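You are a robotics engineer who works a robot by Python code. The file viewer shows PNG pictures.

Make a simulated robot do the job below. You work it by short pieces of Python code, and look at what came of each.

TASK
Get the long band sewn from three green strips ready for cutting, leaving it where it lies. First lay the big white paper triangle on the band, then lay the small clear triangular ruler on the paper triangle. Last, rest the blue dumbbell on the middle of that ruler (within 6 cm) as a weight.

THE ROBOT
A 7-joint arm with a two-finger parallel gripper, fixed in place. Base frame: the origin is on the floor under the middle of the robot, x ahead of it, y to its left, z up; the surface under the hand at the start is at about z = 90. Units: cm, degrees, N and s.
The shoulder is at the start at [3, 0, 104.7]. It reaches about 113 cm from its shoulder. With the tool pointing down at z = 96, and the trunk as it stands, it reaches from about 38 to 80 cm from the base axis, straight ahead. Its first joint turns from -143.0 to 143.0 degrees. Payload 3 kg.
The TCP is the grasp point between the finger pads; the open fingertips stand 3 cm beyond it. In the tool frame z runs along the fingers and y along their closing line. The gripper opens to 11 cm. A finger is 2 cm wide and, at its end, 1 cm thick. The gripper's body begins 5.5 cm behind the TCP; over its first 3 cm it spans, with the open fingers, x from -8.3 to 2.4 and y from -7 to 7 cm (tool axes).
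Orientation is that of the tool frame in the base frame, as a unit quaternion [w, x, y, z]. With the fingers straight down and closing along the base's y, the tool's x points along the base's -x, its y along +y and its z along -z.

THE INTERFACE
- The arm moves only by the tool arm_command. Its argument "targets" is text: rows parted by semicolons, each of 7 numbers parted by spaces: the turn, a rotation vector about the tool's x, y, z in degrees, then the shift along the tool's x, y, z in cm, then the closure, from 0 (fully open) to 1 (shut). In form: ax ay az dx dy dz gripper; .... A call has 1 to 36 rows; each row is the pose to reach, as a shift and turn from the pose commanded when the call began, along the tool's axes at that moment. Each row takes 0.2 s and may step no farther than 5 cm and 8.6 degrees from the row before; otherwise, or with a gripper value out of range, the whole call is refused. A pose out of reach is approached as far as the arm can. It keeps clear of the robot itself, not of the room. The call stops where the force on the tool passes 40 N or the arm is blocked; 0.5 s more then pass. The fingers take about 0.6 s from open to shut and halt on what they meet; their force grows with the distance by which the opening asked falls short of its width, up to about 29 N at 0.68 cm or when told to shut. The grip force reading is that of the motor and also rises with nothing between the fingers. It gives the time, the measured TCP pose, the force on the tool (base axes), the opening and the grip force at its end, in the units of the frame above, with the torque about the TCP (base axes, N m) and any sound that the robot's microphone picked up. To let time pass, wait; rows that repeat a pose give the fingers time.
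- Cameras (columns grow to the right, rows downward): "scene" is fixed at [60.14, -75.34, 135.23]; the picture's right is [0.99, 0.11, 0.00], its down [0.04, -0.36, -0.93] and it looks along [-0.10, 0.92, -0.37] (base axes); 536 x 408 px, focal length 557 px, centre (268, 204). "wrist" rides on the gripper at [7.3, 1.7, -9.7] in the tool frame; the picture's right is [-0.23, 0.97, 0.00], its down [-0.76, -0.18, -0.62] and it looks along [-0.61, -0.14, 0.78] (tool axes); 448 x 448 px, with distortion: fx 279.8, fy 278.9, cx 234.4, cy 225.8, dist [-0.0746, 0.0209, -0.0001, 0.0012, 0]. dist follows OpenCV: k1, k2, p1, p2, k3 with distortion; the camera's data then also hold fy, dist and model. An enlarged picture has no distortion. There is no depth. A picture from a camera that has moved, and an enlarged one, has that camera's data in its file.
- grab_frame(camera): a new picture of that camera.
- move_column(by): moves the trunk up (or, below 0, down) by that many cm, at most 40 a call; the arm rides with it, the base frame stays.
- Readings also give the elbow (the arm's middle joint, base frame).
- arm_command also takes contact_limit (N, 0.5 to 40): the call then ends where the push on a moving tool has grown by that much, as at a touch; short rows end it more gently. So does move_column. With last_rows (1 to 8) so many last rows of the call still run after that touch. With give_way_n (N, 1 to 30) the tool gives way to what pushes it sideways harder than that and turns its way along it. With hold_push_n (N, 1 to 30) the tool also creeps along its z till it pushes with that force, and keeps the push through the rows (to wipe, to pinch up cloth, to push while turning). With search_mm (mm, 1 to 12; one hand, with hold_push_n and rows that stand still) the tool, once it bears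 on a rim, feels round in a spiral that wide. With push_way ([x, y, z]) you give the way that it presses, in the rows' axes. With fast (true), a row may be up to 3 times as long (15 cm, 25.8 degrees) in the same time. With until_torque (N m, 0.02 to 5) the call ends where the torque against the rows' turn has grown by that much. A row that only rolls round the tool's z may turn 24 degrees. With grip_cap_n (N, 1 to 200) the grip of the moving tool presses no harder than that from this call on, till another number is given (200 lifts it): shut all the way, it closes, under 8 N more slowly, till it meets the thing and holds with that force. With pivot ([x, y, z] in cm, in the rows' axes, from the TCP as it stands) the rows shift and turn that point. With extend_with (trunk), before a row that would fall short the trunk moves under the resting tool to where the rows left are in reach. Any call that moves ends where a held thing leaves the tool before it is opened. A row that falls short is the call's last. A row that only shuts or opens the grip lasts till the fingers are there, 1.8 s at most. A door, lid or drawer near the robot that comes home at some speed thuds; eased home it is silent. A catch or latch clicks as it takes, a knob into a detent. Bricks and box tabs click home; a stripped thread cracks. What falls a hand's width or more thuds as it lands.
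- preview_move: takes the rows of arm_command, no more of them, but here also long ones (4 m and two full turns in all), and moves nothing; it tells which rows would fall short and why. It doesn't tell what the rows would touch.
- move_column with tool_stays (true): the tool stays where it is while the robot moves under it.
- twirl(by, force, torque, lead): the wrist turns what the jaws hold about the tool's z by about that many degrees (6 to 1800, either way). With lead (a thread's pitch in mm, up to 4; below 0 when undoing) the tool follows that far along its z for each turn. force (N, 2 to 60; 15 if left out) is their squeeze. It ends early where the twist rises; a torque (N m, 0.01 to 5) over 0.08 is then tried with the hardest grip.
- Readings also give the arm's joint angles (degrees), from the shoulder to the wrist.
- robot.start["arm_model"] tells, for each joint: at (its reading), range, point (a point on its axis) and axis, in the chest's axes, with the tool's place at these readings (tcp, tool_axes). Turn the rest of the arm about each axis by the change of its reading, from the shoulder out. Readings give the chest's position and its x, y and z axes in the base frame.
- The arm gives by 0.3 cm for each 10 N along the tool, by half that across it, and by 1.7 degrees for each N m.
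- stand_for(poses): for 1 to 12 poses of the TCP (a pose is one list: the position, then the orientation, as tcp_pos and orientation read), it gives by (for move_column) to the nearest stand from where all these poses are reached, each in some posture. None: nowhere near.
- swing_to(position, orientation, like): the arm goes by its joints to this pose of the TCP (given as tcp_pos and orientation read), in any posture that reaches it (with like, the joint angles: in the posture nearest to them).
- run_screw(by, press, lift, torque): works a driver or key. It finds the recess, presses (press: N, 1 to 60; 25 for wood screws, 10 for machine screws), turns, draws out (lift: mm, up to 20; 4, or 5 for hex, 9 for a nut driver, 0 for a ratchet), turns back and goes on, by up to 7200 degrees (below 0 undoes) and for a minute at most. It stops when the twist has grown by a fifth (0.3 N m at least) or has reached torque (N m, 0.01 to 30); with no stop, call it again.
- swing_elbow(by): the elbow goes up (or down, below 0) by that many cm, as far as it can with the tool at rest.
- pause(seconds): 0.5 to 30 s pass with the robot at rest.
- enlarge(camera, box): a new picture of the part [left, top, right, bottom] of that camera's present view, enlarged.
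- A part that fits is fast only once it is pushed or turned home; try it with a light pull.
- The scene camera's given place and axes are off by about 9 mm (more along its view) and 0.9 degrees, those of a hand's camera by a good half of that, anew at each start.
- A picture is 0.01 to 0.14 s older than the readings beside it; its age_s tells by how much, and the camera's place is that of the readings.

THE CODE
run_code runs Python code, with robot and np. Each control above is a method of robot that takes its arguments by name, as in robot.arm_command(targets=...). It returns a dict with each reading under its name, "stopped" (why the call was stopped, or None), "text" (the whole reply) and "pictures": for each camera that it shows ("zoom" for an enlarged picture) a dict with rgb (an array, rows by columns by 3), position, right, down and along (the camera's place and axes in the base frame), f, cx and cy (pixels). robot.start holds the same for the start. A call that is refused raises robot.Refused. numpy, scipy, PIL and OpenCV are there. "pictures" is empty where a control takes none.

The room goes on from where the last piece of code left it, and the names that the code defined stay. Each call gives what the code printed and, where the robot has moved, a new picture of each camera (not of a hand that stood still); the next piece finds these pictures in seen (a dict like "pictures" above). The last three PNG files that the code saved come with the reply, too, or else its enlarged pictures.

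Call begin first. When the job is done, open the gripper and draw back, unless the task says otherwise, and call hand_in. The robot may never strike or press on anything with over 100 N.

Request:
begin()

```text
The code runs in /workdir/runs/start0.
clock: 0.0
tcp_pos: [35.36, 38.8, 118.35]
orientation: [0.0, 0.0, 1.0, 0.0]
ft_force: [0.5, 0.3, 0.7]
moment: [-0.02, 0.03, -0.01]
grip_width: 11.01
finger_force: 0.1
joint angles: [-50.4, 7.5, 0.2, 22.5, -0.4, 22.4, 50.4]
elbow: [22.09, 23.16, 155.27]
trunk travel left (down, up): [-42.5, 6.5]
chest position: [0.06, 0.0, 112.96]
chest axes: [[1.0, 0.0, -0.0004], [0.0, 1.0, -0.0001], [0.0004, 0.0001, 1.0]]
at 0 s; pictures: scene, wrist
```

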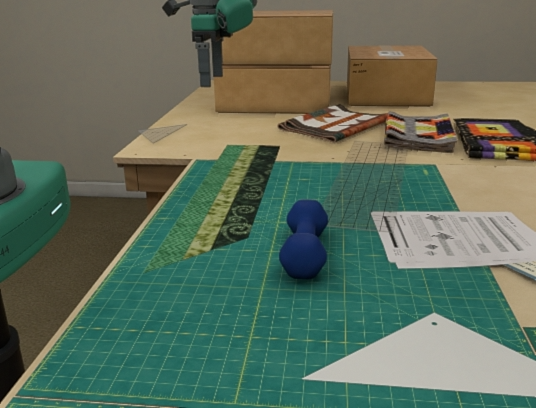

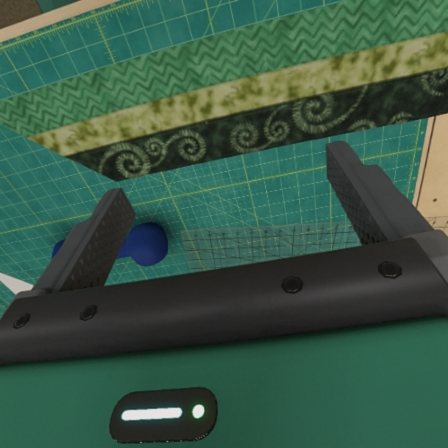

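```python
print(robot.start.keys())
for k,v in robot.start.items():
    if k not in('pictures',): print(k, v)
for k,v in robot.start['pictures'].items():
    print(k,{a:b for a,b in v.items() if a!='rgb'})
from PIL import Image
r=robot.enlarge(camera='scene',box=[100,90,260,210])
r=robot.enlarge(camera='scene',box=[268,204,536,408])
r=robot.enlarge(camera='scene',box=[120,120,380,300])
```

```text
dict_keys(['stopped', 'text', 'clock', 'tcp_pos', 'orientation', 'ft_force', 'moment', 'grip_width', 'finger_force', 'joint angles', 'elbow', 'trunk travel left (down, up)', 'chest position', 'chest axes', 'pictures', 'arm_model'])
stopped None
text clock: 0.0
tcp_pos: [35.36, 38.8, 118.35]
orientation: [0.0, 0.0, 1.0, 0.0]
ft_force: [0.5, 0.3, 0.7]
moment: [-0.02, 0.03, -0.01]
grip_width: 11.01
finger_force: 0.1
joint angles: [-50.4, 7.5, 0.2, 22.5, -0.4, 22.4, 50.4]
elbow: [22.09, 23.16, 155.27]
trunk travel left (down, up): [-42.5, 6.5]
chest position: [0.06, 0.0, 112.96]
chest axes: [[1.0, 0.0, -0.0004], [0.0, 1.0, -0.0001], [0.0004, 0.0001, 1.0]]
clock 0.0
tcp_pos [35.36, 38.8, 118.35]
orientation [0.0, 0.0, 1.0, 0.0]
ft_force [0.5, 0.3, 0.7]
moment [-0.02, 0.03, -0.01]
grip_width 11.01
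finger_force 0.1
joint angles [-50.4, 7.5, 0.2, 22.5, -0.4, 22.4, 50.4]
elbow [22.09, 23.16, 155.27]
trunk travel left (down, up) [-42.5, 6.5]
chest position [0.06, 0.0, 112.96]
chest axes [[1.0, 0.0, -0.0004], [0.0, 1.0, -0.0001], [0.0004, 0.0001, 1.0]]
arm_model {'at': [-50.39, 7.53, 0.18, 22.54, -0.37, 22.43, 50.41], 'range': [[-141.0, 141.0], [-24.0, 37.0], [-36.0, 36.0], [-17.0, 37.0], [-164.0, 164.0], [-39.0, 39.0], [-172.0, 172.0]], 'point': [[2.96, -0.01, -8.35], [4.75, 2.16, 14.24], [8.28, 6.4, 27.53], [22.23, 23.05, 41.96], [26.46, 28.16, 39.18], [35.17, 38.67, 24.99], [35.17, 38.67, 18.99]], 'axis': [[0.0004, 0.0001, -1.0], [-2.3114, 1.9125, -0.0007], [1.1775, 1.4228, -0.7676], [-3.0755, 2.5575, 0.0225], [0.588, 0.7106, -0.3864], [-2.3115, 1.9124, -0.001], [0.0002, -0.0003, -1.0]], 'slides': [False, False, False, False, False, False, False], 'tcp': [35.17, 38.67, 5.49], 'tool_axes': [[-1.0, 0.0002, -0.0002], [0.0002, 1.0, -0.0003], [0.0002, -0.0003, -1.0]]}
scene {'position': array([ 60.14, -75.34, 135.23]), 'right': array([0.9939, 0.1106, 0.    ]), 'down': array([ 0.0405, -0.3644, -0.9303]), 'along': array([-0.1029,  0.9246, -0.3667]), 'f': 557.2, 'cx': 268.0, 'cy': 204.0, 'age_s': 0.038}
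wrist {'position': array([ 27.89,  40.36, 128.08]), 'right': array([ 2.277e-01,  9.737e-01, -6.000e-04]), 'down': array([ 0.7614, -0.1777,  0.6235]), 'along': array([ 0.6069, -0.1425, -0.7818]), 'f': 279.8, 'cx': 234.4, 'cy': 225.8, 'fy': 278.9, 'dist': array([-0.0746,  0.0209, -0.0001,  0.0012,  0.    ]), 'model': 'radial', 'age_s': 0.02}
at 0 s; pictures: 002_zoom.png, 003_zoom.png, 004_zoom.png
```

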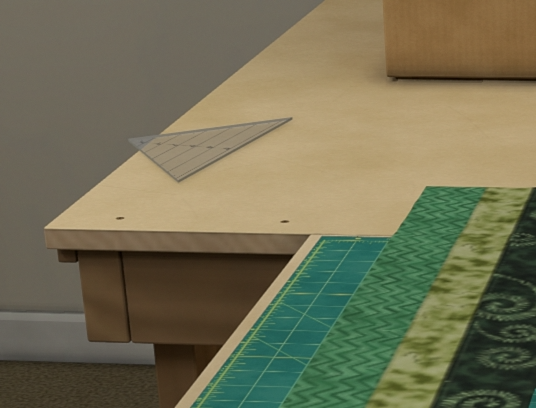

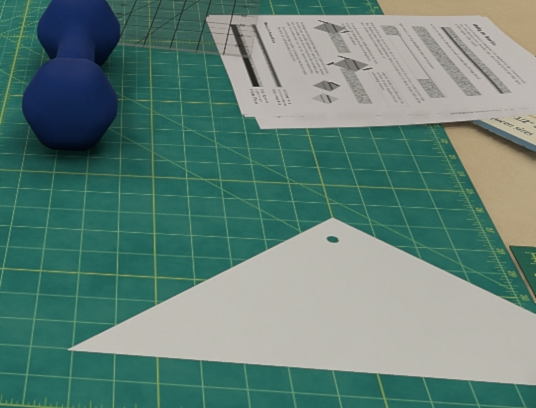

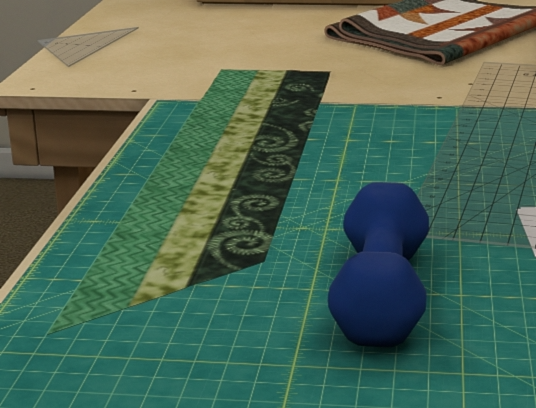

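```python
import cv2
from scipy.spatial.transform import Rotation as R
def ray(p,u,v):
    if 'dist' in p:
        K=np.array([[p['f'],0,p['cx']],[0,p.get('fy',p['f']),p['cy']],[0,0,1]])
        x,y=cv2.undistortPoints(np.array([[[u,v]]],float),K,np.array(p['dist'],float))[0,0]
    else:
        x=(u-p['cx'])/p['f'];y=(v-p['cy'])/p.get('fy',p['f'])
    d=np.array(p['along'])+x*np.array(p['right'])+y*np.array(p['down'])
    return np.array(p['position'],float),d/np.linalg.norm(d)
def onz(p,u,v,z=90):
    o,d=ray(p,u,v);return o+d*(z-o[2])/d[2]
def proj(p,X):
    X=np.atleast_2d(X)-np.array(p['position'])
    c=np.stack([X@p['right'],X@p['down'],X@p['along']],1)
    K=np.array([[p['f'],0,p['cx']],[0,p.get('fy',p['f']),p['cy']],[0,0,1]])
    return cv2.projectPoints(c,np.zeros(3),np.zeros(3),K,np.array(p.get('dist',np.zeros(5)),float))[0][:,0]
S0=robot.start['pictures']['scene'];W0=robot.start['pictures']['wrist']
np.set_printoptions(precision=2,suppress=True)
for n,uv in dict(rA=(138.3,131.5),rB=(187,125),rC=(153.3,143.3),tabcorner=(113.5,157),tabedge=(199,87),papL=(302,379),papT=(435,313),papR=(536,362),papR2=(536,396),bandtip=(144,271),band2=(248,237),band3=(280,146),band4=(227,145),mat1=(196,160),mat2=(8,404),db1=(303,279),db2=(307,236),t=(190,160),t2=(0,395)).items():
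    print(n,onz(S0,*uv))
for n,uv in dict(a=(0,118),b=(118,178),c=(0,38),d=(430,117),e=(150,245),f=(182,231)).items():
    print(n,onz(W0,*uv))
```

```text
rA [-2.37 98.89 90.  ]
rB [ 11.38 109.62  90.  ]
rC [ 6.98 85.14 90.  ]
tabcorner [ 0.21 69.76 90.  ]
tabedge [ -1.75 185.29  90.  ]
papL [ 58.11 -19.26  90.  ]
papT [76.87 -2.27 90.  ]
papR [ 87.88 -12.61  90.  ]
papR2 [ 85.75 -19.25  90.  ]
bandtip [29.97  5.58 90.  ]
band2 [45.54 21.07 90.  ]
band3 [45.77 86.38 90.  ]
band4 [29.73 85.73 90.  ]
mat1 [23.97 69.51 90.  ]
mat2 [ 24.5  -27.43  90.  ]
db1 [56.92  5.8  90.  ]
db2 [56.8  22.78 90.  ]
t [22.31 69.32 90.  ]
t2 [ 22.73 -26.09  90.  ]
a [31.34  6.05 90.  ]
b [44.06 17.97 90.  ]
c [23.4  12.87 90.  ]
d [44.92 63.81 90.  ]
e [58.34 17.1  90.  ]
f [56.49 24.1  90.  ]
at 0 s; pictures: none, as the robot has not moved
```

```python
def q2R(q): return R.from_quat([q[1],q[2],q[3],q[0]])
def R2q(r):
    x,y,z,w=r.as_quat();return [float(w),float(x),float(y),float(z)]
ST={'last':robot.start,'g':0.0}
def upd(r):
    ST['last']=r;return r
def cur():
    r=ST['last'];return np.array(r['tcp_pos'],float),q2R(r['orientation'])
def brief(r):
    print({k:r.get(k) for k in('stopped','tcp_pos','orientation','ft_force','moment','grip_width','finger_force','joint angles','elbow')})
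    for l in r['text'].split('\n'):
        if not l.startswith(('clock','tcp_pos','orientation','ft_force','moment','grip_width','finger_force','joint angles','elbow','trunk travel','chest')): print('  >',l)
def rows_for(wps,step=4.0,ang=7.0,p0=None,R0=None,g0=None):
    if p0 is None: p0,R0=cur()
    rows=[];pp,Rp=p0,R0;gp=ST['g'] if g0 is None else g0
    for (p,Rm,g) in wps:
        p=pp if p is None else np.array(p,float);Rm=Rp if Rm is None else Rm;g=gp if g is None else g
        dv=(Rp.inv()*Rm).as_rotvec()
        n=max(1,int(np.ceil(max(np.linalg.norm(p-pp)/step,np.degrees(np.linalg.norm(dv))/ang)-1e-6)))
        for i in range(1,n+1):
            t=i/n;pi=pp+(p-pp)*t;Ri=Rp*R.from_rotvec(dv*t)
            rows.append(list(np.degrees((R0.inv()*Ri).as_rotvec()))+list(R0.inv().apply(pi-p0))+[g])
        pp,Rp,gp=p,Rm,g
    return rows,gp
def fmt(rows): return '; '.join(' '.join('%.3f'%v for v in r) for r in rows)
def go(p=None,Rm=None,g=None,step=4.0,ang=7.0,hold=0,quiet=False,**kw):
    return path([(p,Rm,g)],step,ang,hold,quiet,**kw)
def path(wps,step=4.0,ang=7.0,hold=0,quiet=False,**kw):
    rows,g=rows_for(wps,step,ang);rows+= [rows[-1]]*hold
    assert len(rows)<=36,len(rows)
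    r=upd(robot.arm_command(targets=fmt(rows),**kw));ST['g']=g
    if not quiet: brief(r)
    return r
def prev(wps,step=10,ang=20,**kw):
    rows,g=rows_for(wps,step,ang,**kw);r=robot.preview_move(targets=fmt(rows));print(r['text']);return r
def toolR(z,y):
    z=np.array(z,float);z/=np.linalg.norm(z);y=np.array(y,float);y-=z*(y@z);y/=np.linalg.norm(y)
    return R.from_matrix(np.stack([np.cross(y,z),y,z],1))
DOWN=toolR([0,0,-1],[0,1,0])
def Rz(a): return R.from_euler('z',a,degrees=True)
def Ry(a): return R.from_euler('y',a,degrees=True)
def Rx(a): return R.from_euler('x',a,degrees=True)
def save(p,name,s=2):
    im=Image.fromarray(p['rgb']);im.resize((im.width*s,im.height*s),Image.LANCZOS).save(name)
prev([([65,-10,122],Ry(15)*DOWN,None)])
r=go([65,-10,122],Ry(15)*DOWN)
PICS={'a':r['pictures']}
print(r['pictures'].keys())
```

```text
would fall short: row 6 (row 6: joint 6 at its end (1 is at the shoulder); short by 1.8 cm and 0.0 degrees; the last pose is in reach with the trunk moved by 5.0 cm; with extend_with the robot looks for a place from which the rows are in reach)
{'stopped': None, 'tcp_pos': [63.68, -8.49, 122.32], 'orientation': [-0.123, 0.0, 0.992, 0.001], 'ft_force': [-0.1, -0.4, -0.9], 'moment': [0.02, -0.02, 0.02], 'grip_width': 11.01, 'finger_force': 0.0, 'joint angles': [1.9, 17.8, 3.1, 5.7, -6.0, 39.1, -8.7], 'elbow': [45.99, -4.95, 147.83]}
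  > out of reach, approached as far as the arm can: row 15 (row 15: joint 6 at its end (1 is at the shoulder); short by 2.2 cm and 1.0 degrees)
  > joints allow a turn about the tool's z of: [180.0, -160.0]
dict_keys([])
at 5 s; pictures: scene, wrist
```

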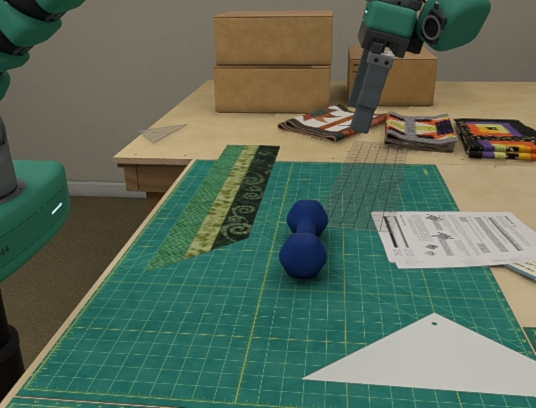

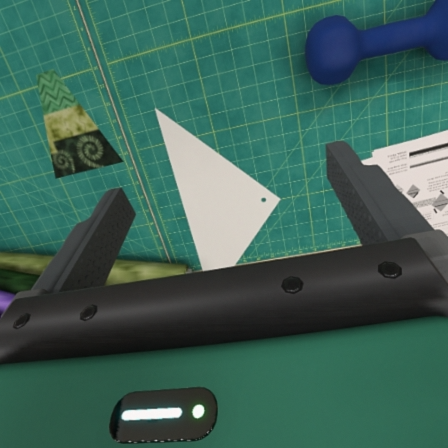

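```python
PICS={'a':seen['wrist']}
def ortho(p,x0,x1,y0,y1,z=90,s=8,name=None,grid=10):
    # picture: up=+x, left=+y
    H=int((x1-x0)*s);W=int((y1-y0)*s)
    xs=x1-(np.arange(H)+.5)/s;ys=y1-(np.arange(W)+.5)/s
    X=np.stack([np.repeat(xs,W),np.tile(ys,H),np.full(H*W,z)],1)-np.array(p['position'])
    c=np.stack([X@p['right'],X@p['down'],X@p['along']],1)
    a=c[:,0]/c[:,2];b=c[:,1]/c[:,2];r2=a*a+b*b
    d=p.get('dist',np.zeros(5));k=1+d[0]*r2+d[1]*r2*r2
    a2=a*k+2*d[2]*a*b+d[3]*(r2+2*a*a);b2=b*k+d[2]*(r2+2*b*b)+2*d[3]*a*b
    u=p['f']*a2+p['cx'];v=p.get('fy',p['f'])*b2+p['cy']
    bad=(c[:,2]<=0)|(r2>3);u[bad]=-10
    im=cv2.remap(np.ascontiguousarray(p['rgb']),u.reshape(H,W).astype('f4'),v.reshape(H,W).astype('f4'),cv2.INTER_CUBIC)
    if grid:
        for x in np.arange(np.ceil(x0/grid)*grid,x1,grid):
            for y in np.arange(np.ceil(y0/grid)*grid,y1,grid):
                cv2.drawMarker(im,(int((y1-y)*s),int((x1-x)*s)),(255,0,0),cv2.MARKER_CROSS,7,1)
            cv2.putText(im,'%g'%x,(0,int((x1-x)*s)+4),0,0.4,(255,60,60),1)
        for y in np.arange(np.ceil(y0/grid)*grid,y1,grid):
            cv2.putText(im,'%g'%y,(int((y1-y)*s)-8,10),0,0.4,(255,60,60),1)
    if name: Image.fromarray(im).save(name)
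    return im
r=go([66,-16,120],Ry(-8)*DOWN)
PICS['b']=robot.grab_frame(camera='wrist')['pictures']['wrist']
ortho(PICS['b'],50,140,-70,30,name='o1.png')
ortho(PICS['a'],30,110,-70,30,name='o2.png')
```

```text
{'stopped': None, 'tcp_pos': [65.95, -16.02, 119.51], 'orientation': [0.063, 0.001, 0.998, 0.001], 'ft_force': [0.3, 0.5, 0.1], 'moment': [0.0, 0.01, 0.0], 'grip_width': 11.01, 'finger_force': 0.0, 'joint angles': [5.8, 13.7, 6.7, 13.5, -8.3, 25.7, -13.8], 'elbow': [40.38, -10.96, 150.22]}
  > joints allow a turn about the tool's z of: [190.0, -150.0]
at 6 s; pictures: scene, wrist, o1.png, o2.png
```

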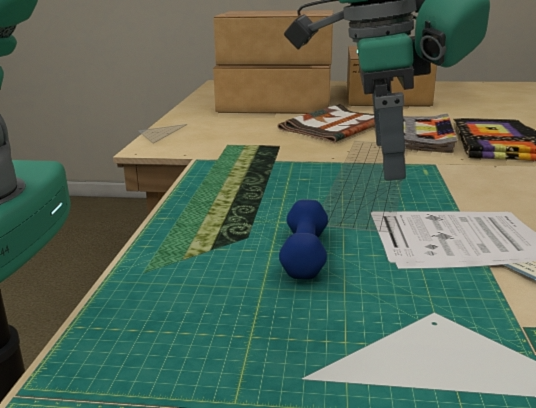

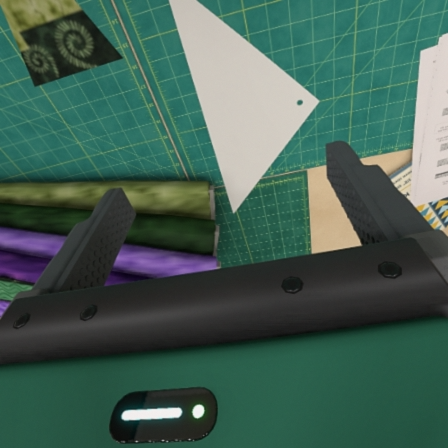

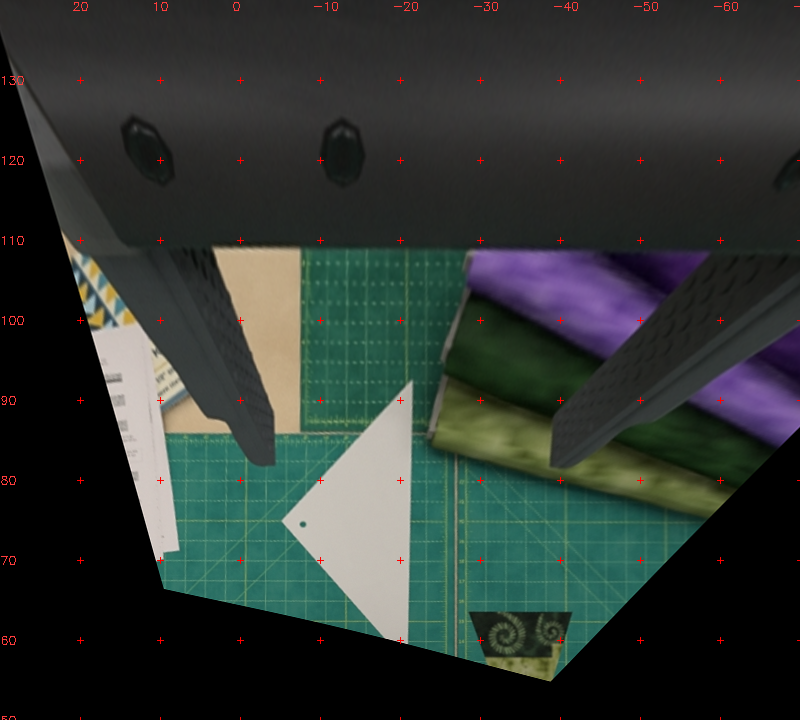

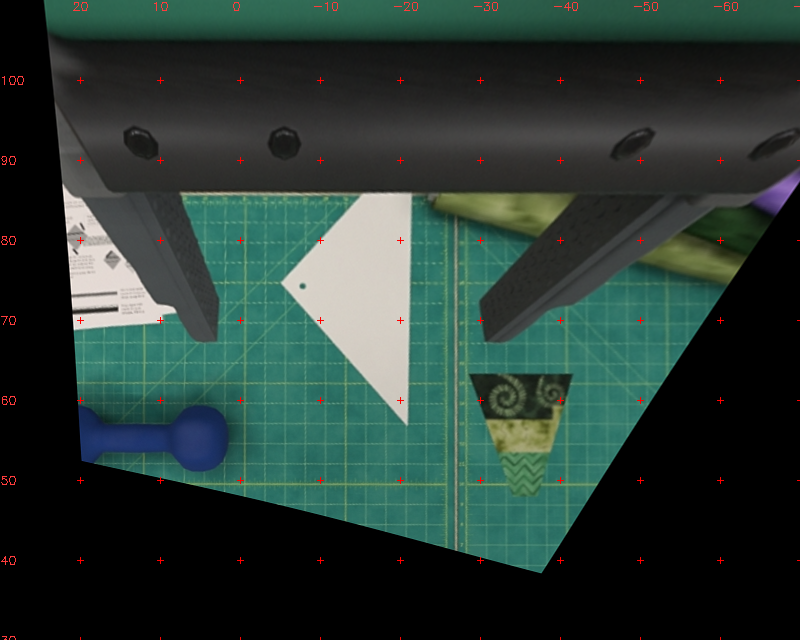

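```python
r=go([56,-19,101],DOWN)
PICS['c']=robot.grab_frame(camera='wrist')['pictures']['wrist']
r=robot.enlarge(camera='wrist',box=[130,50,280,200])
r=robot.enlarge(camera='scene',box=[290,335,380,403])
r=robot.enlarge(camera='scene',box=[135,225,225,293])
```

```text
{'stopped': None, 'tcp_pos': [55.81, -18.84, 100.69], 'orientation': [0.005, 0.0, 1.0, -0.002], 'ft_force': [-1.1, 0.1, -0.1], 'moment': [0.0, -0.03, -0.03], 'grip_width': 11.01, 'finger_force': 0.1, 'joint angles': [16.1, 14.3, 3.8, 22.6, -7.9, 15.4, -15.9], 'elbow': [40.68, -14.47, 142.64]}
  > joints allow a turn about the tool's z of: [200.0, -170.0]
at 8 s; pictures: scene, wrist, 013_zoom.png, 014_zoom.png, 015_zoom.png
```

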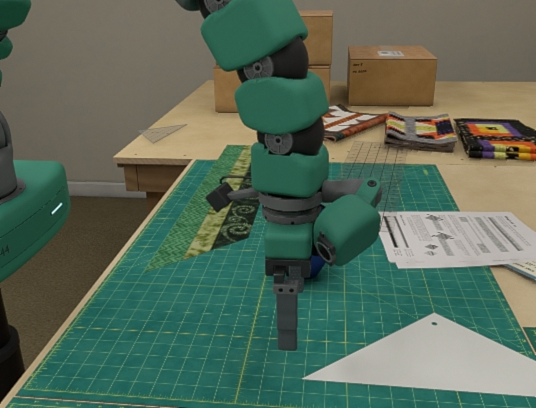

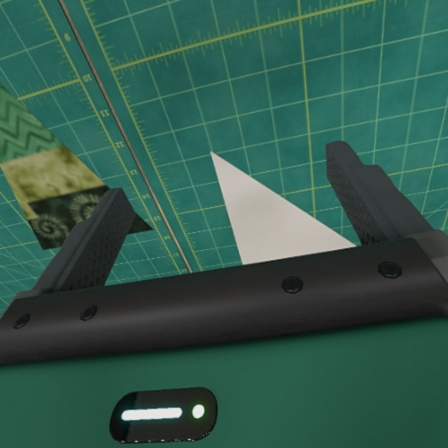

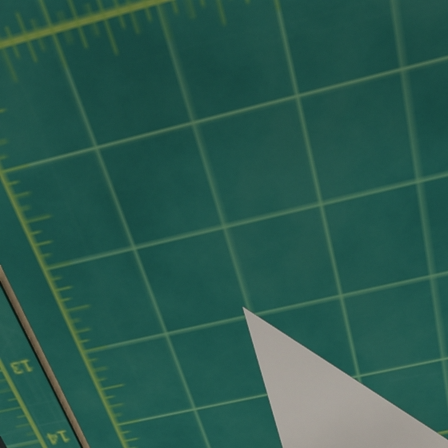

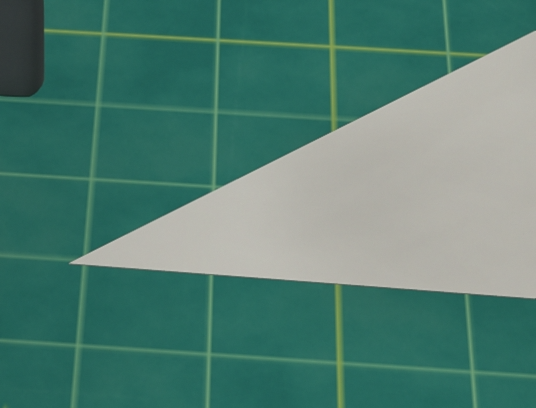

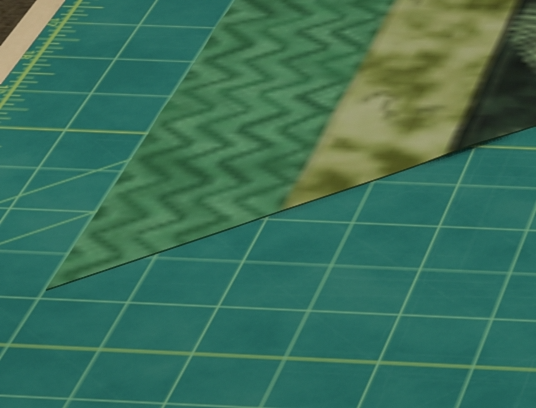

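```python
r=go([50,-19,120],DOWN,quiet=True)
r=go([38,-19,122],Ry(25)*DOWN)
PICS['d']=robot.grab_frame(camera='wrist')['pictures']['wrist']
ortho(PICS['d'],0,80,-70,30,name='o1.png')
```

```text
{'stopped': None, 'tcp_pos': [38.23, -18.85, 122.17], 'orientation': [-0.212, -0.002, 0.977, 0.002], 'ft_force': [-0.1, -0.2, -0.2], 'moment': [0.05, -0.01, 0.03], 'grip_width': 11.01, 'finger_force': 0.0, 'joint angles': [19.4, 6.8, 2.3, 21.8, -12.3, 31.9, -19.0], 'elbow': [29.22, -11.66, 156.25]}
  > joints allow a turn about the tool's z of: [220.0, -170.0]
at 11 s; pictures: scene, wrist, o1.png
```

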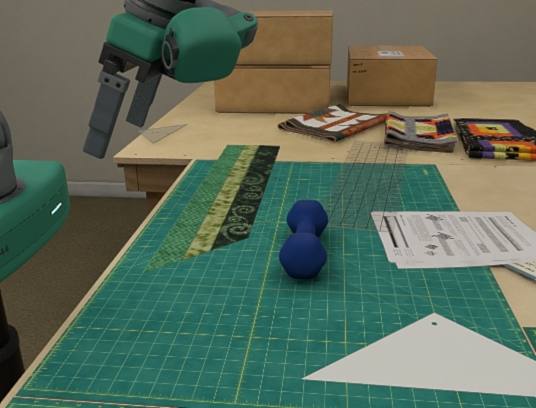

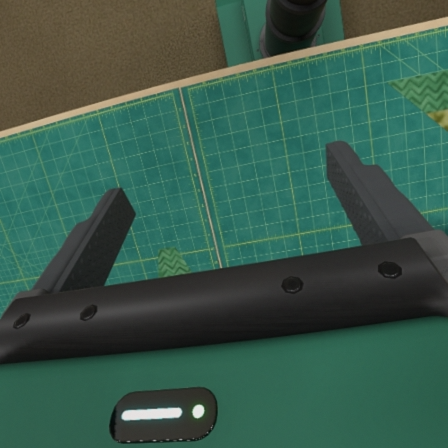

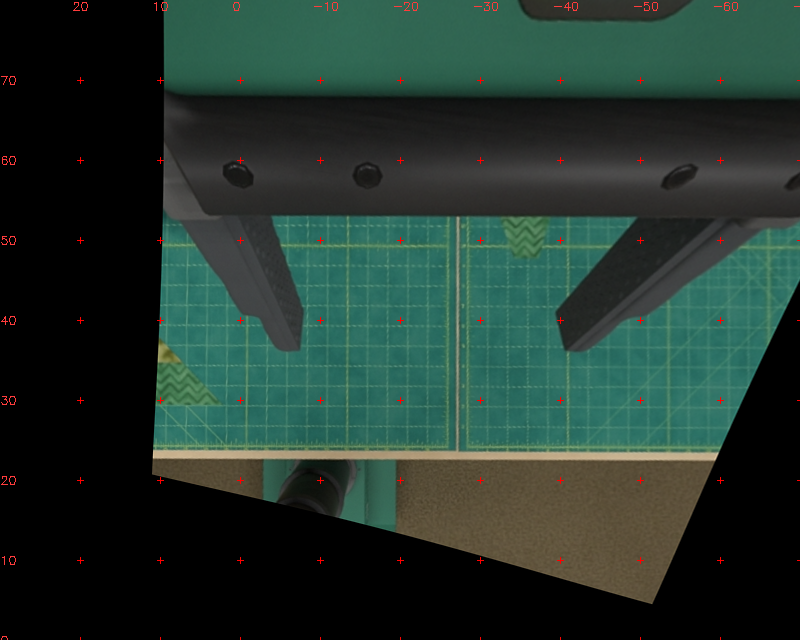

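```python
r=path([([45,10,124],Ry(15)*DOWN,None),([36,35,124],Ry(20)*DOWN,None)])
PICS['e']=robot.grab_frame(camera='wrist')['pictures']['wrist']
ortho(PICS['e'],0,80,-10,90,name='o1.png')
r=path([([22,62,122],Rz(60)*Ry(0)*DOWN,None),([8,72,118],Rz(90)*Ry(-5)*DOWN,None)])
PICS['f']=robot.grab_frame(camera='wrist')['pictures']['wrist']
ortho(PICS['f'],-30,50,40,130,name='o2.png')
```

```text
{'stopped': None, 'tcp_pos': [36.1, 34.84, 123.63], 'orientation': [-0.177, 0.002, 0.984, 0.0], 'ft_force': [-0.4, 0.2, 0.7], 'moment': [0.02, 0.03, -0.02], 'grip_width': 11.01, 'finger_force': 0.1, 'joint angles': [-23.4, 8.6, -11.8, 17.3, 32.0, 33.6, 32.3], 'elbow': [25.77, 22.37, 155.16]}
  > joints allow a turn about the tool's z of: [140.0, -220.0]
{'stopped': None, 'tcp_pos': [8.03, 72.06, 118.26], 'orientation': [-0.027, 0.708, -0.705, -0.032], 'ft_force': [0.5, 0.1, 0.1], 'moment': [0.02, -0.04, 0.0], 'grip_width': 11.01, 'finger_force': 0.1, 'joint angles': [-64.5, 21.6, -13.0, 1.2, 11.6, 34.3, 1.8], 'elbow': [9.12, 46.05, 141.2]}
  > joints allow a turn about the tool's z of: [180.0, -180.0]
at 19 s; pictures: scene, wrist, o1.png, o2.png
```

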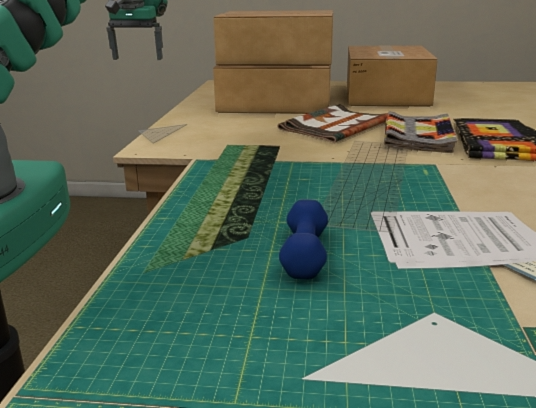

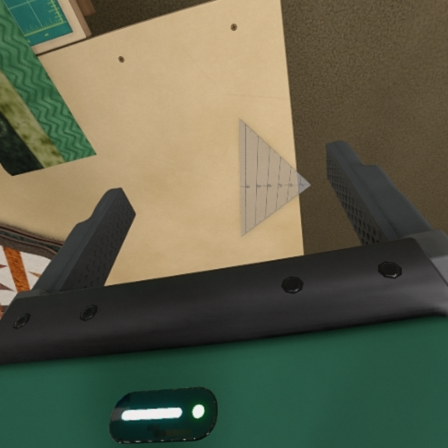

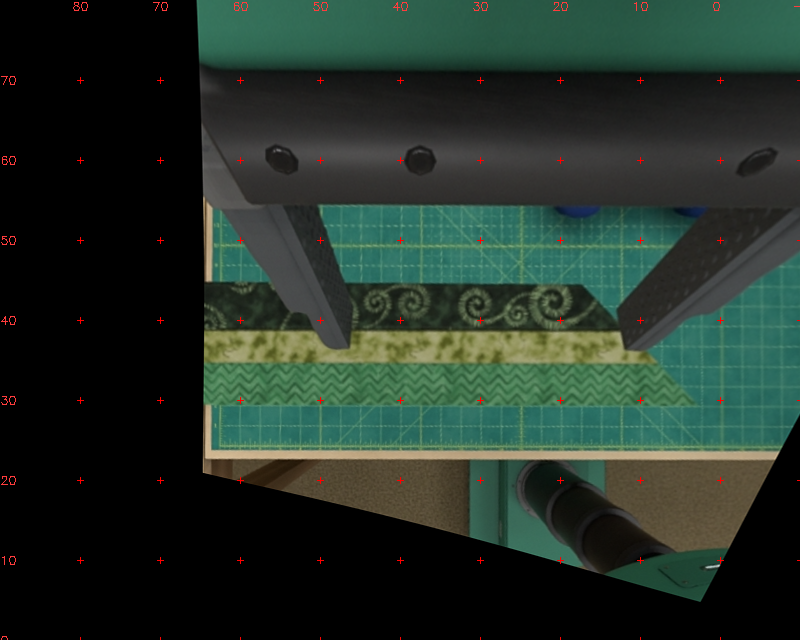

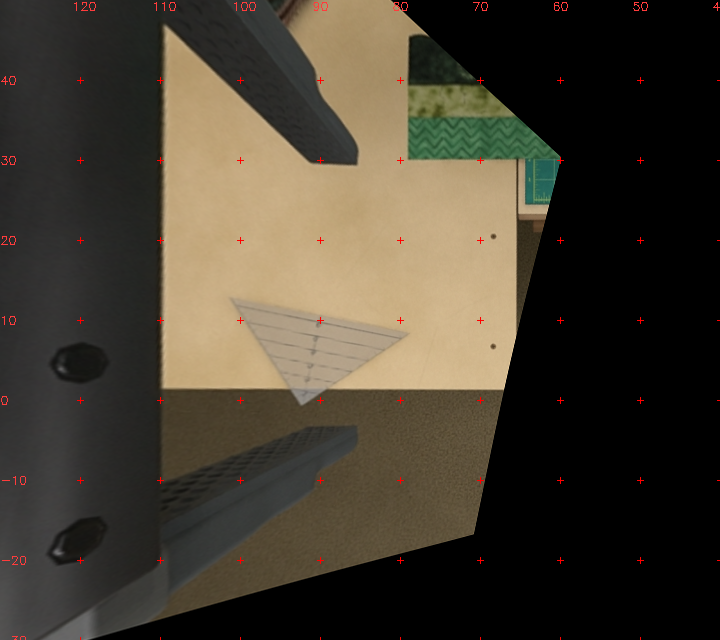

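```python
def HR(th,pitch=0,up=1):
    z=[np.cos(np.radians(th))*np.cos(np.radians(pitch)),np.sin(np.radians(th))*np.cos(np.radians(pitch)),-np.sin(np.radians(pitch))]
    return toolR(z,[0,0,up])
def sf(*ps):
    r=robot.stand_for(poses=[[float(v) for v in p]+R2q(Rm) for p,Rm in ps]);return r['text']
for th in (0,15,30,45,60):
    for up in (1,-1):
        Rm=HR(th,0,up);p=np.array([1,92.3,90])-3*Rm.apply([0,0,1])
        print('ruler',th,up,sf((p,Rm)))
for th in (15,30,45,60):
    for up in (1,-1):
        Rm=HR(th,0,up);p=np.array([21.6,-21,90])-3*Rm.apply([0,0,1])
        print('paper',th,up,sf((p,Rm)))
for th in (0,30,50):
    for up in (1,-1):
        Rm=HR(th,25,up);p=np.array([30,42,97])
        print('lay',th,up,sf((p,Rm)))
```

```text
ruler 0 1 by: None
ruler 0 -1 by: None
ruler 15 1 by: None
ruler 15 -1 by: None
ruler 30 1 by: None
ruler 30 -1 by: None
ruler 45 1 by: -20.0
ruler 45 -1 by: -20.0
ruler 60 1 by: 0.0
ruler 60 -1 by: 0.0
paper 15 1 by: 0.0
paper 15 -1 by: -40.0
paper 30 1 by: 0.0
paper 30 -1 by: 0.0
paper 45 1 by: 0.0
paper 45 -1 by: 0.0
paper 60 1 by: 0.0
paper 60 -1 by: 0.0
lay 0 1 by: 0.0
lay 0 -1 by: 0.0
lay 30 1 by: -30.0
lay 30 -1 by: -30.0
lay 50 1 by: -40.0
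lay 50 -1 by: -40.0
at 19 s; pictures: scene, wrist
```

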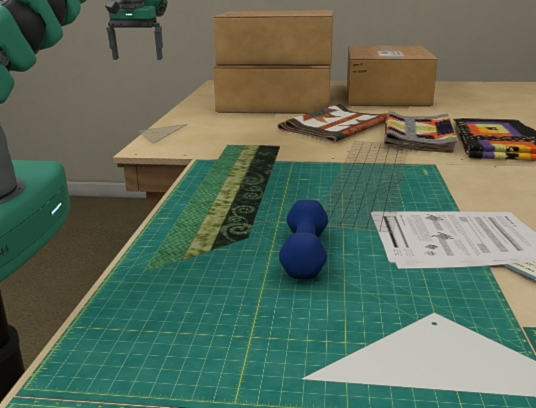

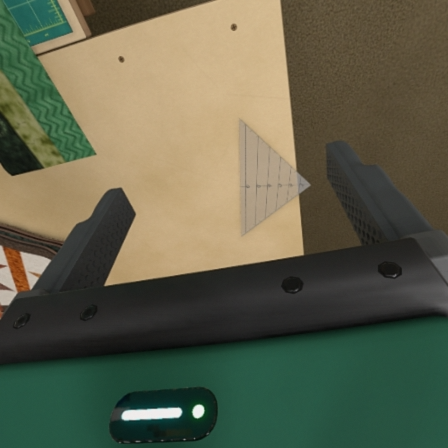

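```python
CAL=[]
def snap():
    r=robot.grab_frame(camera='wrist');p=r['pictures']['wrist'];p['tcp']=cur()[0];p['R']=cur()[1];return p
r=path([([35,45,120],Rz(50)*DOWN,None),([48,5,118],Rz(0)*Ry(12)*DOWN,None)],quiet=True);CAL.append(snap())
for pos,yaw,t in [([50,-8,116],60,15),([55,-5,116],120,15),([58,0,114],170,10),([50,-10,106],90,15),([45,-10,105],0,15),([48,5,114],-60,15),([52,5,114],-120,12),([44,-5,110],-30,25)]:
    r=go(pos,Rz(yaw)*Ry(t)*DOWN,quiet=True,hold=2);print(r['stopped'],r['tcp_pos'],r['joint angles']);CAL.append(snap())
Image.fromarray(np.vstack([np.hstack([c['rgb'] for c in CAL[i:i+3]]) for i in(0,3,6)])).save('cal.png')
```

```text
None [49.68, -8.14, 116.05] [-4.0, 7.7, 6.7, 23.5, -26.8, 24.0, -50.0]
None [55.09, -4.89, 116.13] [-11.9, 7.0, 11.8, 24.3, -41.7, 20.1, -97.0]
None [58.17, 0.07, 114.11] [-21.2, 7.2, 21.6, 22.6, -49.7, 19.9, -145.4]
None [49.78, -10.25, 105.95] [0.7, 9.1, 5.6, 28.0, -36.1, 14.9, -68.6]
None [45.11, -9.86, 104.88] [10.3, 10.5, 1.6, 26.3, -6.7, 19.4, -7.3]
None [47.83, 4.98, 113.83] [4.8, 7.4, -4.5, 25.3, 22.6, 22.2, 46.7]
None [52.09, 4.99, 114.12] [9.0, 6.0, -12.4, 26.4, 42.5, 18.6, 95.5]
None [43.94, -5.0, 109.87] [11.2, 10.1, 0.9, 24.3, 5.8, 25.5, 15.5]
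at 45 s; pictures: scene, wrist, cal.png
```

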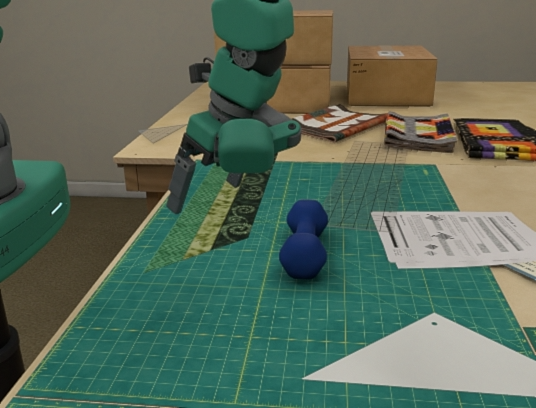

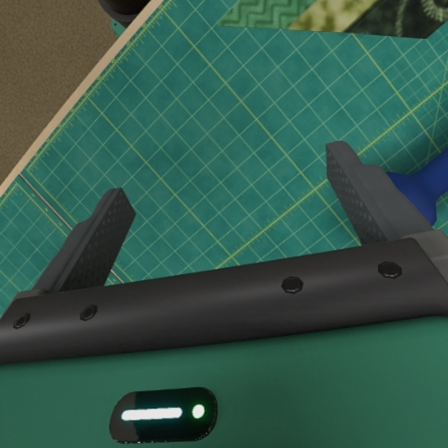

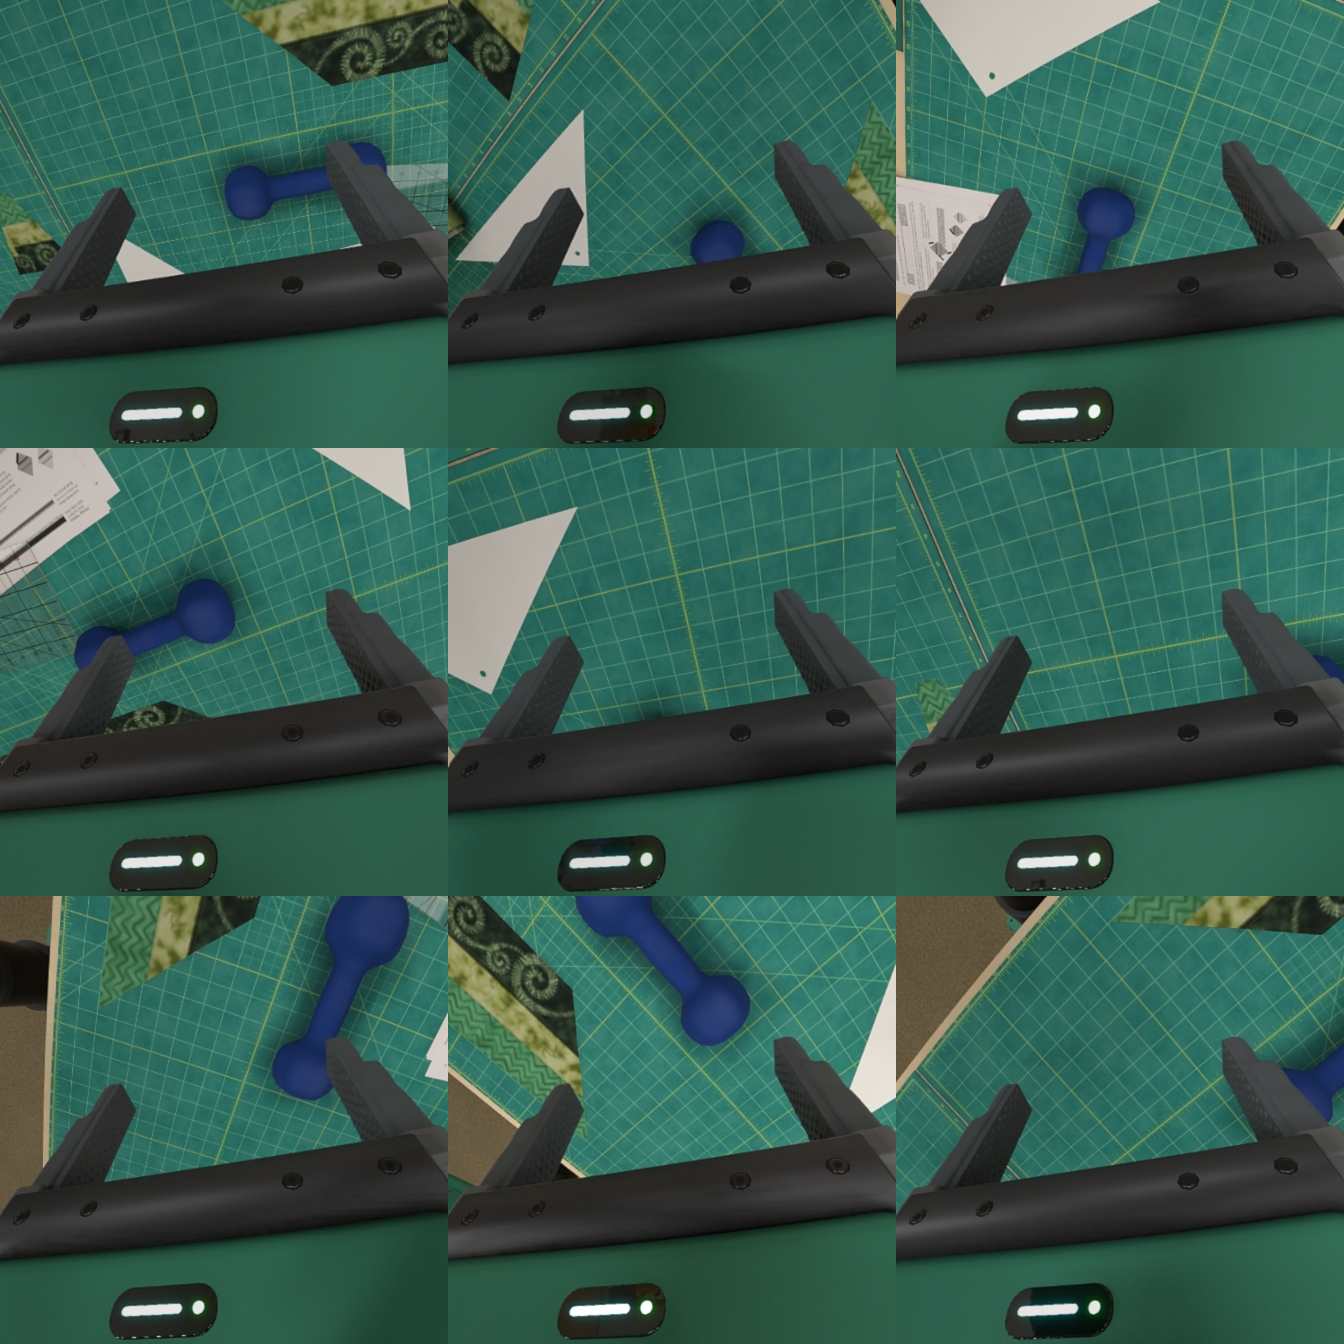

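```python
from scipy.optimize import least_squares
VIEWS=CAL+[PICS[k] for k in 'abcde']
gm=np.full((448,448),255,np.uint8)
cv2.fillPoly(gm,[np.array([(0,292),(25,283),(65,222),(108,182),(125,182),(141,213),(108,278),(355,238),(322,180),(320,140),(350,136),(385,165),(448,228),(448,448),(0,448)])],0)
def fix(p,par):
    q=dict(p);M=np.stack([p['right'],p['down'],p['along']],1)
    U,_,Vt=np.linalg.svd(M);M=U@Vt
    q['position']=np.array(p['position'])+M@par[3:6]
    M2=M@R.from_rotvec(np.radians(par[:3])).as_matrix()
    q['right'],q['down'],q['along']=M2.T
    return q
def match(views,par,z):
    s=10;x0,x1,y0,y1=24,86,-40,45;O=[];M=[]
    for p in views:
        q=fix(p,par);im=ortho(q,x0,x1,y0,y1,z,s,grid=0)
        blue=((p['rgb'][...,2].astype(int)-p['rgb'][...,1])>15).astype('u1');blue=cv2.dilate(blue,np.ones((11,11)))
        m=ortho(dict(q,rgb=gm*(1-blue)),x0,x1,y0,y1,z,s,grid=0)>250
        g=im[...,0].astype('f4');O.append(cv2.GaussianBlur(g,(0,0),1)-cv2.GaussianBlur(g,(0,0),8));M.append(m)
    out=[];h=25;w=11
    for i in range(len(views)):
        for j in range(i+1,len(views)):
            for r_ in range(40,O[0].shape[0]-40,40):
                for c in range(40,O[0].shape[1]-40,40):
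                    if not(M[i][r_-h:r_+h+1,c-h:c+h+1].all() and M[j][r_-h-w:r_+h+w+1,c-h-w:c+h+w+1].all()):continue
                    cc=cv2.matchTemplate(O[j][r_-h-w:r_+h+w+1,c-h-w:c+h+w+1],O[i][r_-h:r_+h+1,c-h:c+h+1],cv2.TM_CCOEFF_NORMED)
                    a,b=np.unravel_index(cc.argmax(),cc.shape)
                    if cc[a,b]<.7 or a in(0,2*w) or b in(0,2*w):continue
                    da=.5*(cc[a-1,b]-cc[a+1,b])/(cc[a-1,b]-2*cc[a,b]+cc[a+1,b]);db=.5*(cc[a,b-1]-cc[a,b+1])/(cc[a,b-1]-2*cc[a,b]+cc[a,b+1])
                    P=np.array([x1-(r_+.5)/s,y1-(c+.5)/s,z]);Q=P-np.array([a-w+da,b-w+db,0])/s
                    def cam(k,X):
                        q=fix(views[k],par);d=X-q['position'];return np.array([d@q['right'],d@q['down'],d@q['along']])
                    out.append((i,j,cam(i,P),cam(j,Q)))
    return out
par=np.zeros(6);zm=90.
for it in range(2):
    mt=match(VIEWS,par,zm);I=np.array([m[0] for m in mt]);J=np.array([m[1] for m in mt]);A=np.array([m[2] for m in mt]);B=np.array([m[3] for m in mt])
    def res(x):
        qs=[fix(p,x[:6]) for p in VIEWS];Ms=np.array([np.stack([q['right'],q['down'],q['along']],1) for q in qs]);Ps=np.array([q['position'] for q in qs])
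        def hit(I,A):
            d=np.einsum('nij,nj->ni',Ms[I],A);return Ps[I]+d*((x[6]-Ps[I][:,2])/d[:,2])[:,None]
        return np.r_[(hit(I,A)-hit(J,B))[:,:2].ravel(),x[3:6]*.1]
    s_=least_squares(res,np.r_[par,zm],loss='soft_l1',f_scale=.1)
    print(len(mt),s_.x,np.median(abs(res(np.r_[np.zeros(6),90]))),np.median(abs(s_.fun)));par=s_.x[:6];zm=s_.x[6]
```

```text
426 [-0.43  0.11 -0.18  0.64  0.18 -0.47 90.24] 0.35068456828589945 0.0759284985757489
610 [-0.42  0.07 -0.2   0.71  0.24 -0.53 90.28] 0.45675415352483917 0.07021294699811875
at 45 s; pictures: none, as the robot has not moved
```

```python
def F(p): return fix(p,par)
def mosaic(views,x0,x1,y0,y1,z,s,name):
    st=[]
    for p in views:
        q=F(p);im=ortho(q,x0,x1,y0,y1,z,s,grid=0).astype('f4');m=ortho(dict(q,rgb=gm),x0,x1,y0,y1,z,s,grid=0)>250
        im[~m]=np.nan;st.append(im)
    import warnings
    with warnings.catch_warnings():
        warnings.simplefilter('ignore');im=np.nan_to_num(np.nanmedian(st,0)).astype('u1')
    im=np.ascontiguousarray(im)
    for x in np.arange(np.ceil(x0/10)*10,x1,10):
        for y in np.arange(np.ceil(y0/10)*10,y1,10): cv2.drawMarker(im,(int((y1-y)*s),int((x1-x)*s)),(255,0,0),cv2.MARKER_CROSS,7,1)
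        cv2.putText(im,'%g'%x,(0,int((x1-x)*s)+4),0,0.4,(255,60,60),1)
    for y in np.arange(np.ceil(y0/10)*10,y1,10): cv2.putText(im,'%g'%y,(int((y1-y)*s)-8,10),0,0.4,(255,60,60),1)
    Image.fromarray(im).save(name);return im
MAP=mosaic(VIEWS,10,100,-50,70,90.3,10,'map.png')
r=go([45,-12,96],DOWN,hold=2,quiet=True)
r=go([45,-12,94.2],DOWN,hold=2)
r=go([45,-12,92.6],DOWN,step=0.1,contact_limit=2.5)
r=upd(robot.pause(seconds=1));brief(r)
```

```text
{'stopped': None, 'tcp_pos': [44.92, -11.89, 94.22], 'orientation': [0.0, 0.002, 1.0, -0.002], 'ft_force': [0.5, 0.6, 0.1], 'moment': [0.01, 0.01, 0.01], 'grip_width': 11.01, 'finger_force': 0.0, 'joint angles': [15.0, 12.4, 1.6, 31.0, -9.0, 6.3, -8.3], 'elbow': [38.33, -10.73, 141.16]}
  > mean force: [0.57, -0.11, -0.39]
  > joints allow a turn about the tool's z of: [230.0, -200.0]
{'stopped': "stopped in row 12: the force on the tool changed by as much as was asked; the commanded pose now lies on the row's line, as far along as the tool got", 'tcp_pos': [45.03, -12.22, 93.19], 'orientation': [0.001, 0.001, 1.0, -0.001], 'ft_force': [0.4, -1.1, 0.9], 'moment': [0.04, 0.01, -0.01], 'grip_width': 11.0, 'finger_force': 0.1, 'joint angles': [15.5, 12.9, 1.7, 31.0, -9.2, 5.9, -8.6], 'elbow': [38.73, -11.01, 140.15]}
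  > joints allow a turn about the tool's z of: [230.0, -200.0]
  > stopped in row 12: the force on the tool changed by as much as was asked; the commanded pose now lies on the row's line, as far along as the tool got
{'stopped': None, 'tcp_pos': [45.02, -12.22, 93.19], 'orientation': [0.001, 0.001, 1.0, -0.001], 'ft_force': [0.1, 0.0, 1.9], 'moment': [0.12, 0.0, 0.04], 'grip_width': 11.0, 'finger_force': 0.1, 'joint angles': [15.5, 12.9, 1.7, 31.0, -9.2, 5.9, -8.6], 'elbow': [38.73, -11.01, 140.15]}
  > mean force: [0.21, -0.47, 1.32]
at 51 s; pictures: scene, wrist, map.png
```

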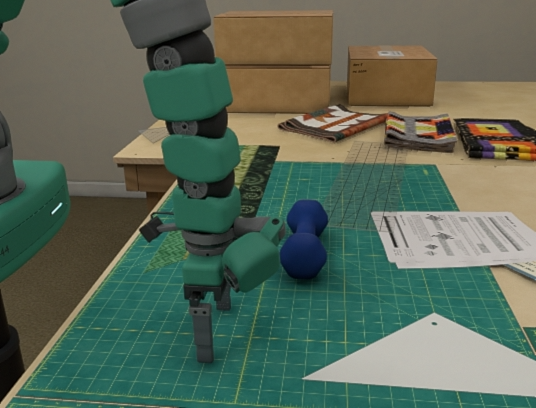

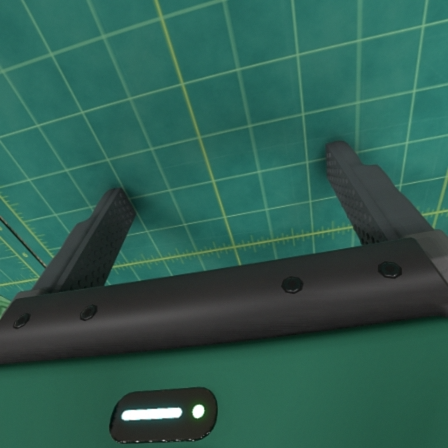

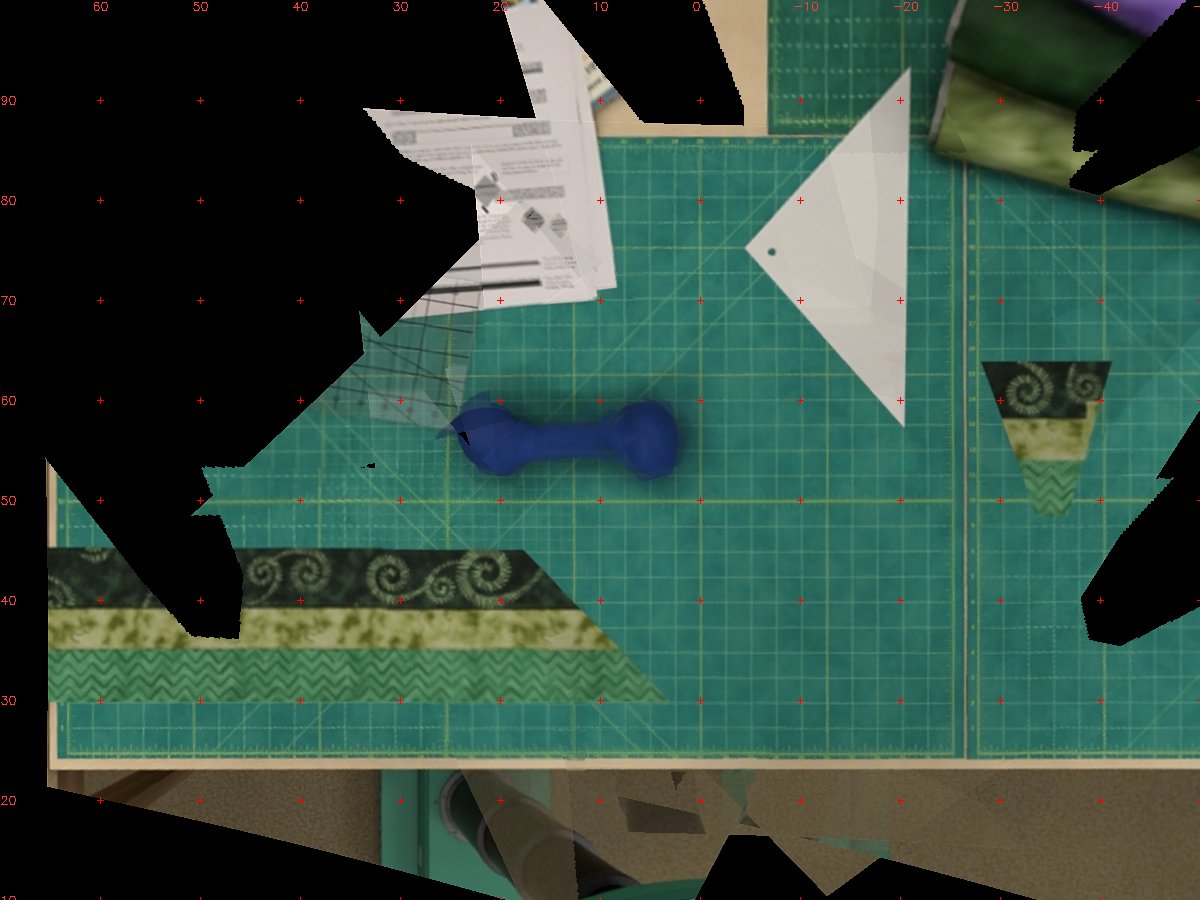

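```python
ZM=90.2
r=go([45,-12,104],DOWN,quiet=True)
for p in ([34,-8,93.2],[36,-14,93.2],[30,-16,93.2],[75.3,-15.8,93.2]): print(p,sf((p,DOWN)))
prev([([75.2,-15.8,103],Rz(-90)*DOWN,None),([75.2,-15.8,93.2],None,None)])
r=go([73,-15.8,102],Rz(-90)*DOWN,hold=2)
```

```text
[34, -8, 93.2] by: -20.0
[36, -14, 93.2] by: 0.0
[30, -16, 93.2] by: -20.0
[75.3, -15.8, 93.2] by: 0.0
every row is in reach
{'stopped': None, 'tcp_pos': [72.9, -15.93, 102.1], 'orientation': [-0.003, 0.708, 0.706, -0.001], 'ft_force': [0.0, -0.1, 0.9], 'moment': [0.0, 0.01, 0.04], 'grip_width': 11.01, 'finger_force': 0.0, 'joint angles': [21.8, 23.1, -6.3, 7.3, 4.6, 27.1, 79.5], 'elbow': [50.7, -11.74, 134.51]}
  > mean force: [0.75, 0.07, 1.07]
  > joints allow a turn about the tool's z of: [100.0, -260.0]
at 55 s; pictures: scene, wrist
```

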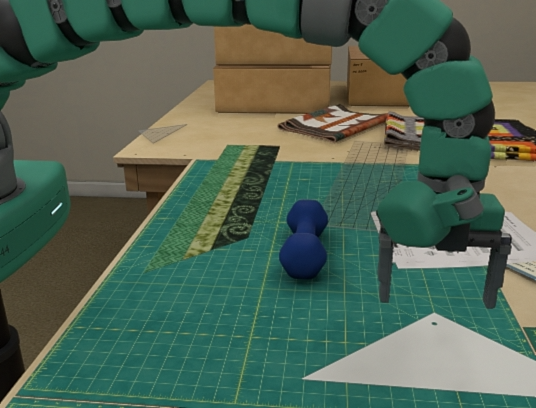

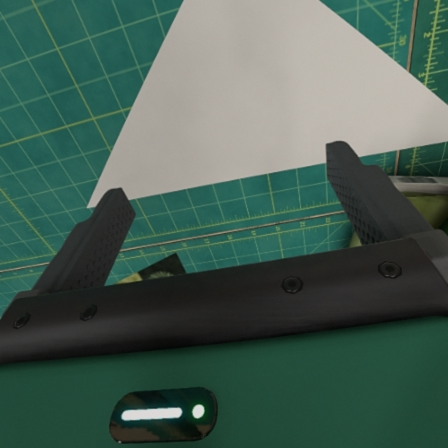

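```python
Y0=Rz(-90)*DOWN
r=go([75.2,-15.6,94.3],Y0,hold=2,quiet=True)
r=go([75.2,-15.6,92.7],Y0,step=0.1,contact_limit=3)
p,_=cur()
r=go(p,Y0,hold=5,hold_push_n=6)
p,_=cur()
r=go(p+[-6,1,0],Y0,step=0.6,hold=2,hold_push_n=6)
```

```text
{'stopped': "stopped in row 13: the force on the tool changed by as much as was asked; the commanded pose now lies on the row's line, as far along as the tool got", 'tcp_pos': [75.16, -15.72, 93.27], 'orientation': [0.0, 0.708, 0.707, -0.001], 'ft_force': [-1.6, -0.8, 3.2], 'moment': [0.02, -0.02, -0.01], 'grip_width': 11.01, 'finger_force': 0.1, 'joint angles': [20.8, 27.1, -6.0, 5.1, 1.8, 26.1, 80.7], 'elbow': [53.22, -11.79, 126.48]}
  > joints allow a turn about the tool's z of: [100.0, -260.0]
  > stopped in row 13: the force on the tool changed by as much as was asked; the commanded pose now lies on the row's line, as far along as the tool got
{'stopped': None, 'tcp_pos': [75.13, -15.72, 93.27], 'orientation': [0.0, 0.708, 0.707, -0.001], 'ft_force': [1.0, 1.5, 7.1], 'moment': [0.03, 0.05, 0.02], 'grip_width': 11.01, 'finger_force': 0.1, 'joint angles': [20.8, 27.1, -5.9, 5.1, 1.8, 26.1, 80.7], 'elbow': [53.22, -11.79, 126.48]}
  > mean force: [0.79, 0.58, 5.72]
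  > joints allow a turn about the tool's z of: [100.0, -260.0]
{'stopped': None, 'tcp_pos': [69.31, -14.78, 93.38], 'orientation': [0.003, 0.704, 0.711, 0.0], 'ft_force': [1.3, -1.1, 6.8], 'moment': [-0.03, 0.3, 0.05], 'grip_width': 10.96, 'finger_force': 0.1, 'joint angles': [20.3, 22.5, -6.1, 12.9, 5.2, 20.1, 77.9], 'elbow': [50.75, -11.18, 131.91]}
  > mean force: [1.5, -1.0, 4.33]
  > joints allow a turn about the tool's z of: [90.0, -260.0]
at 64 s; pictures: scene, wrist
```

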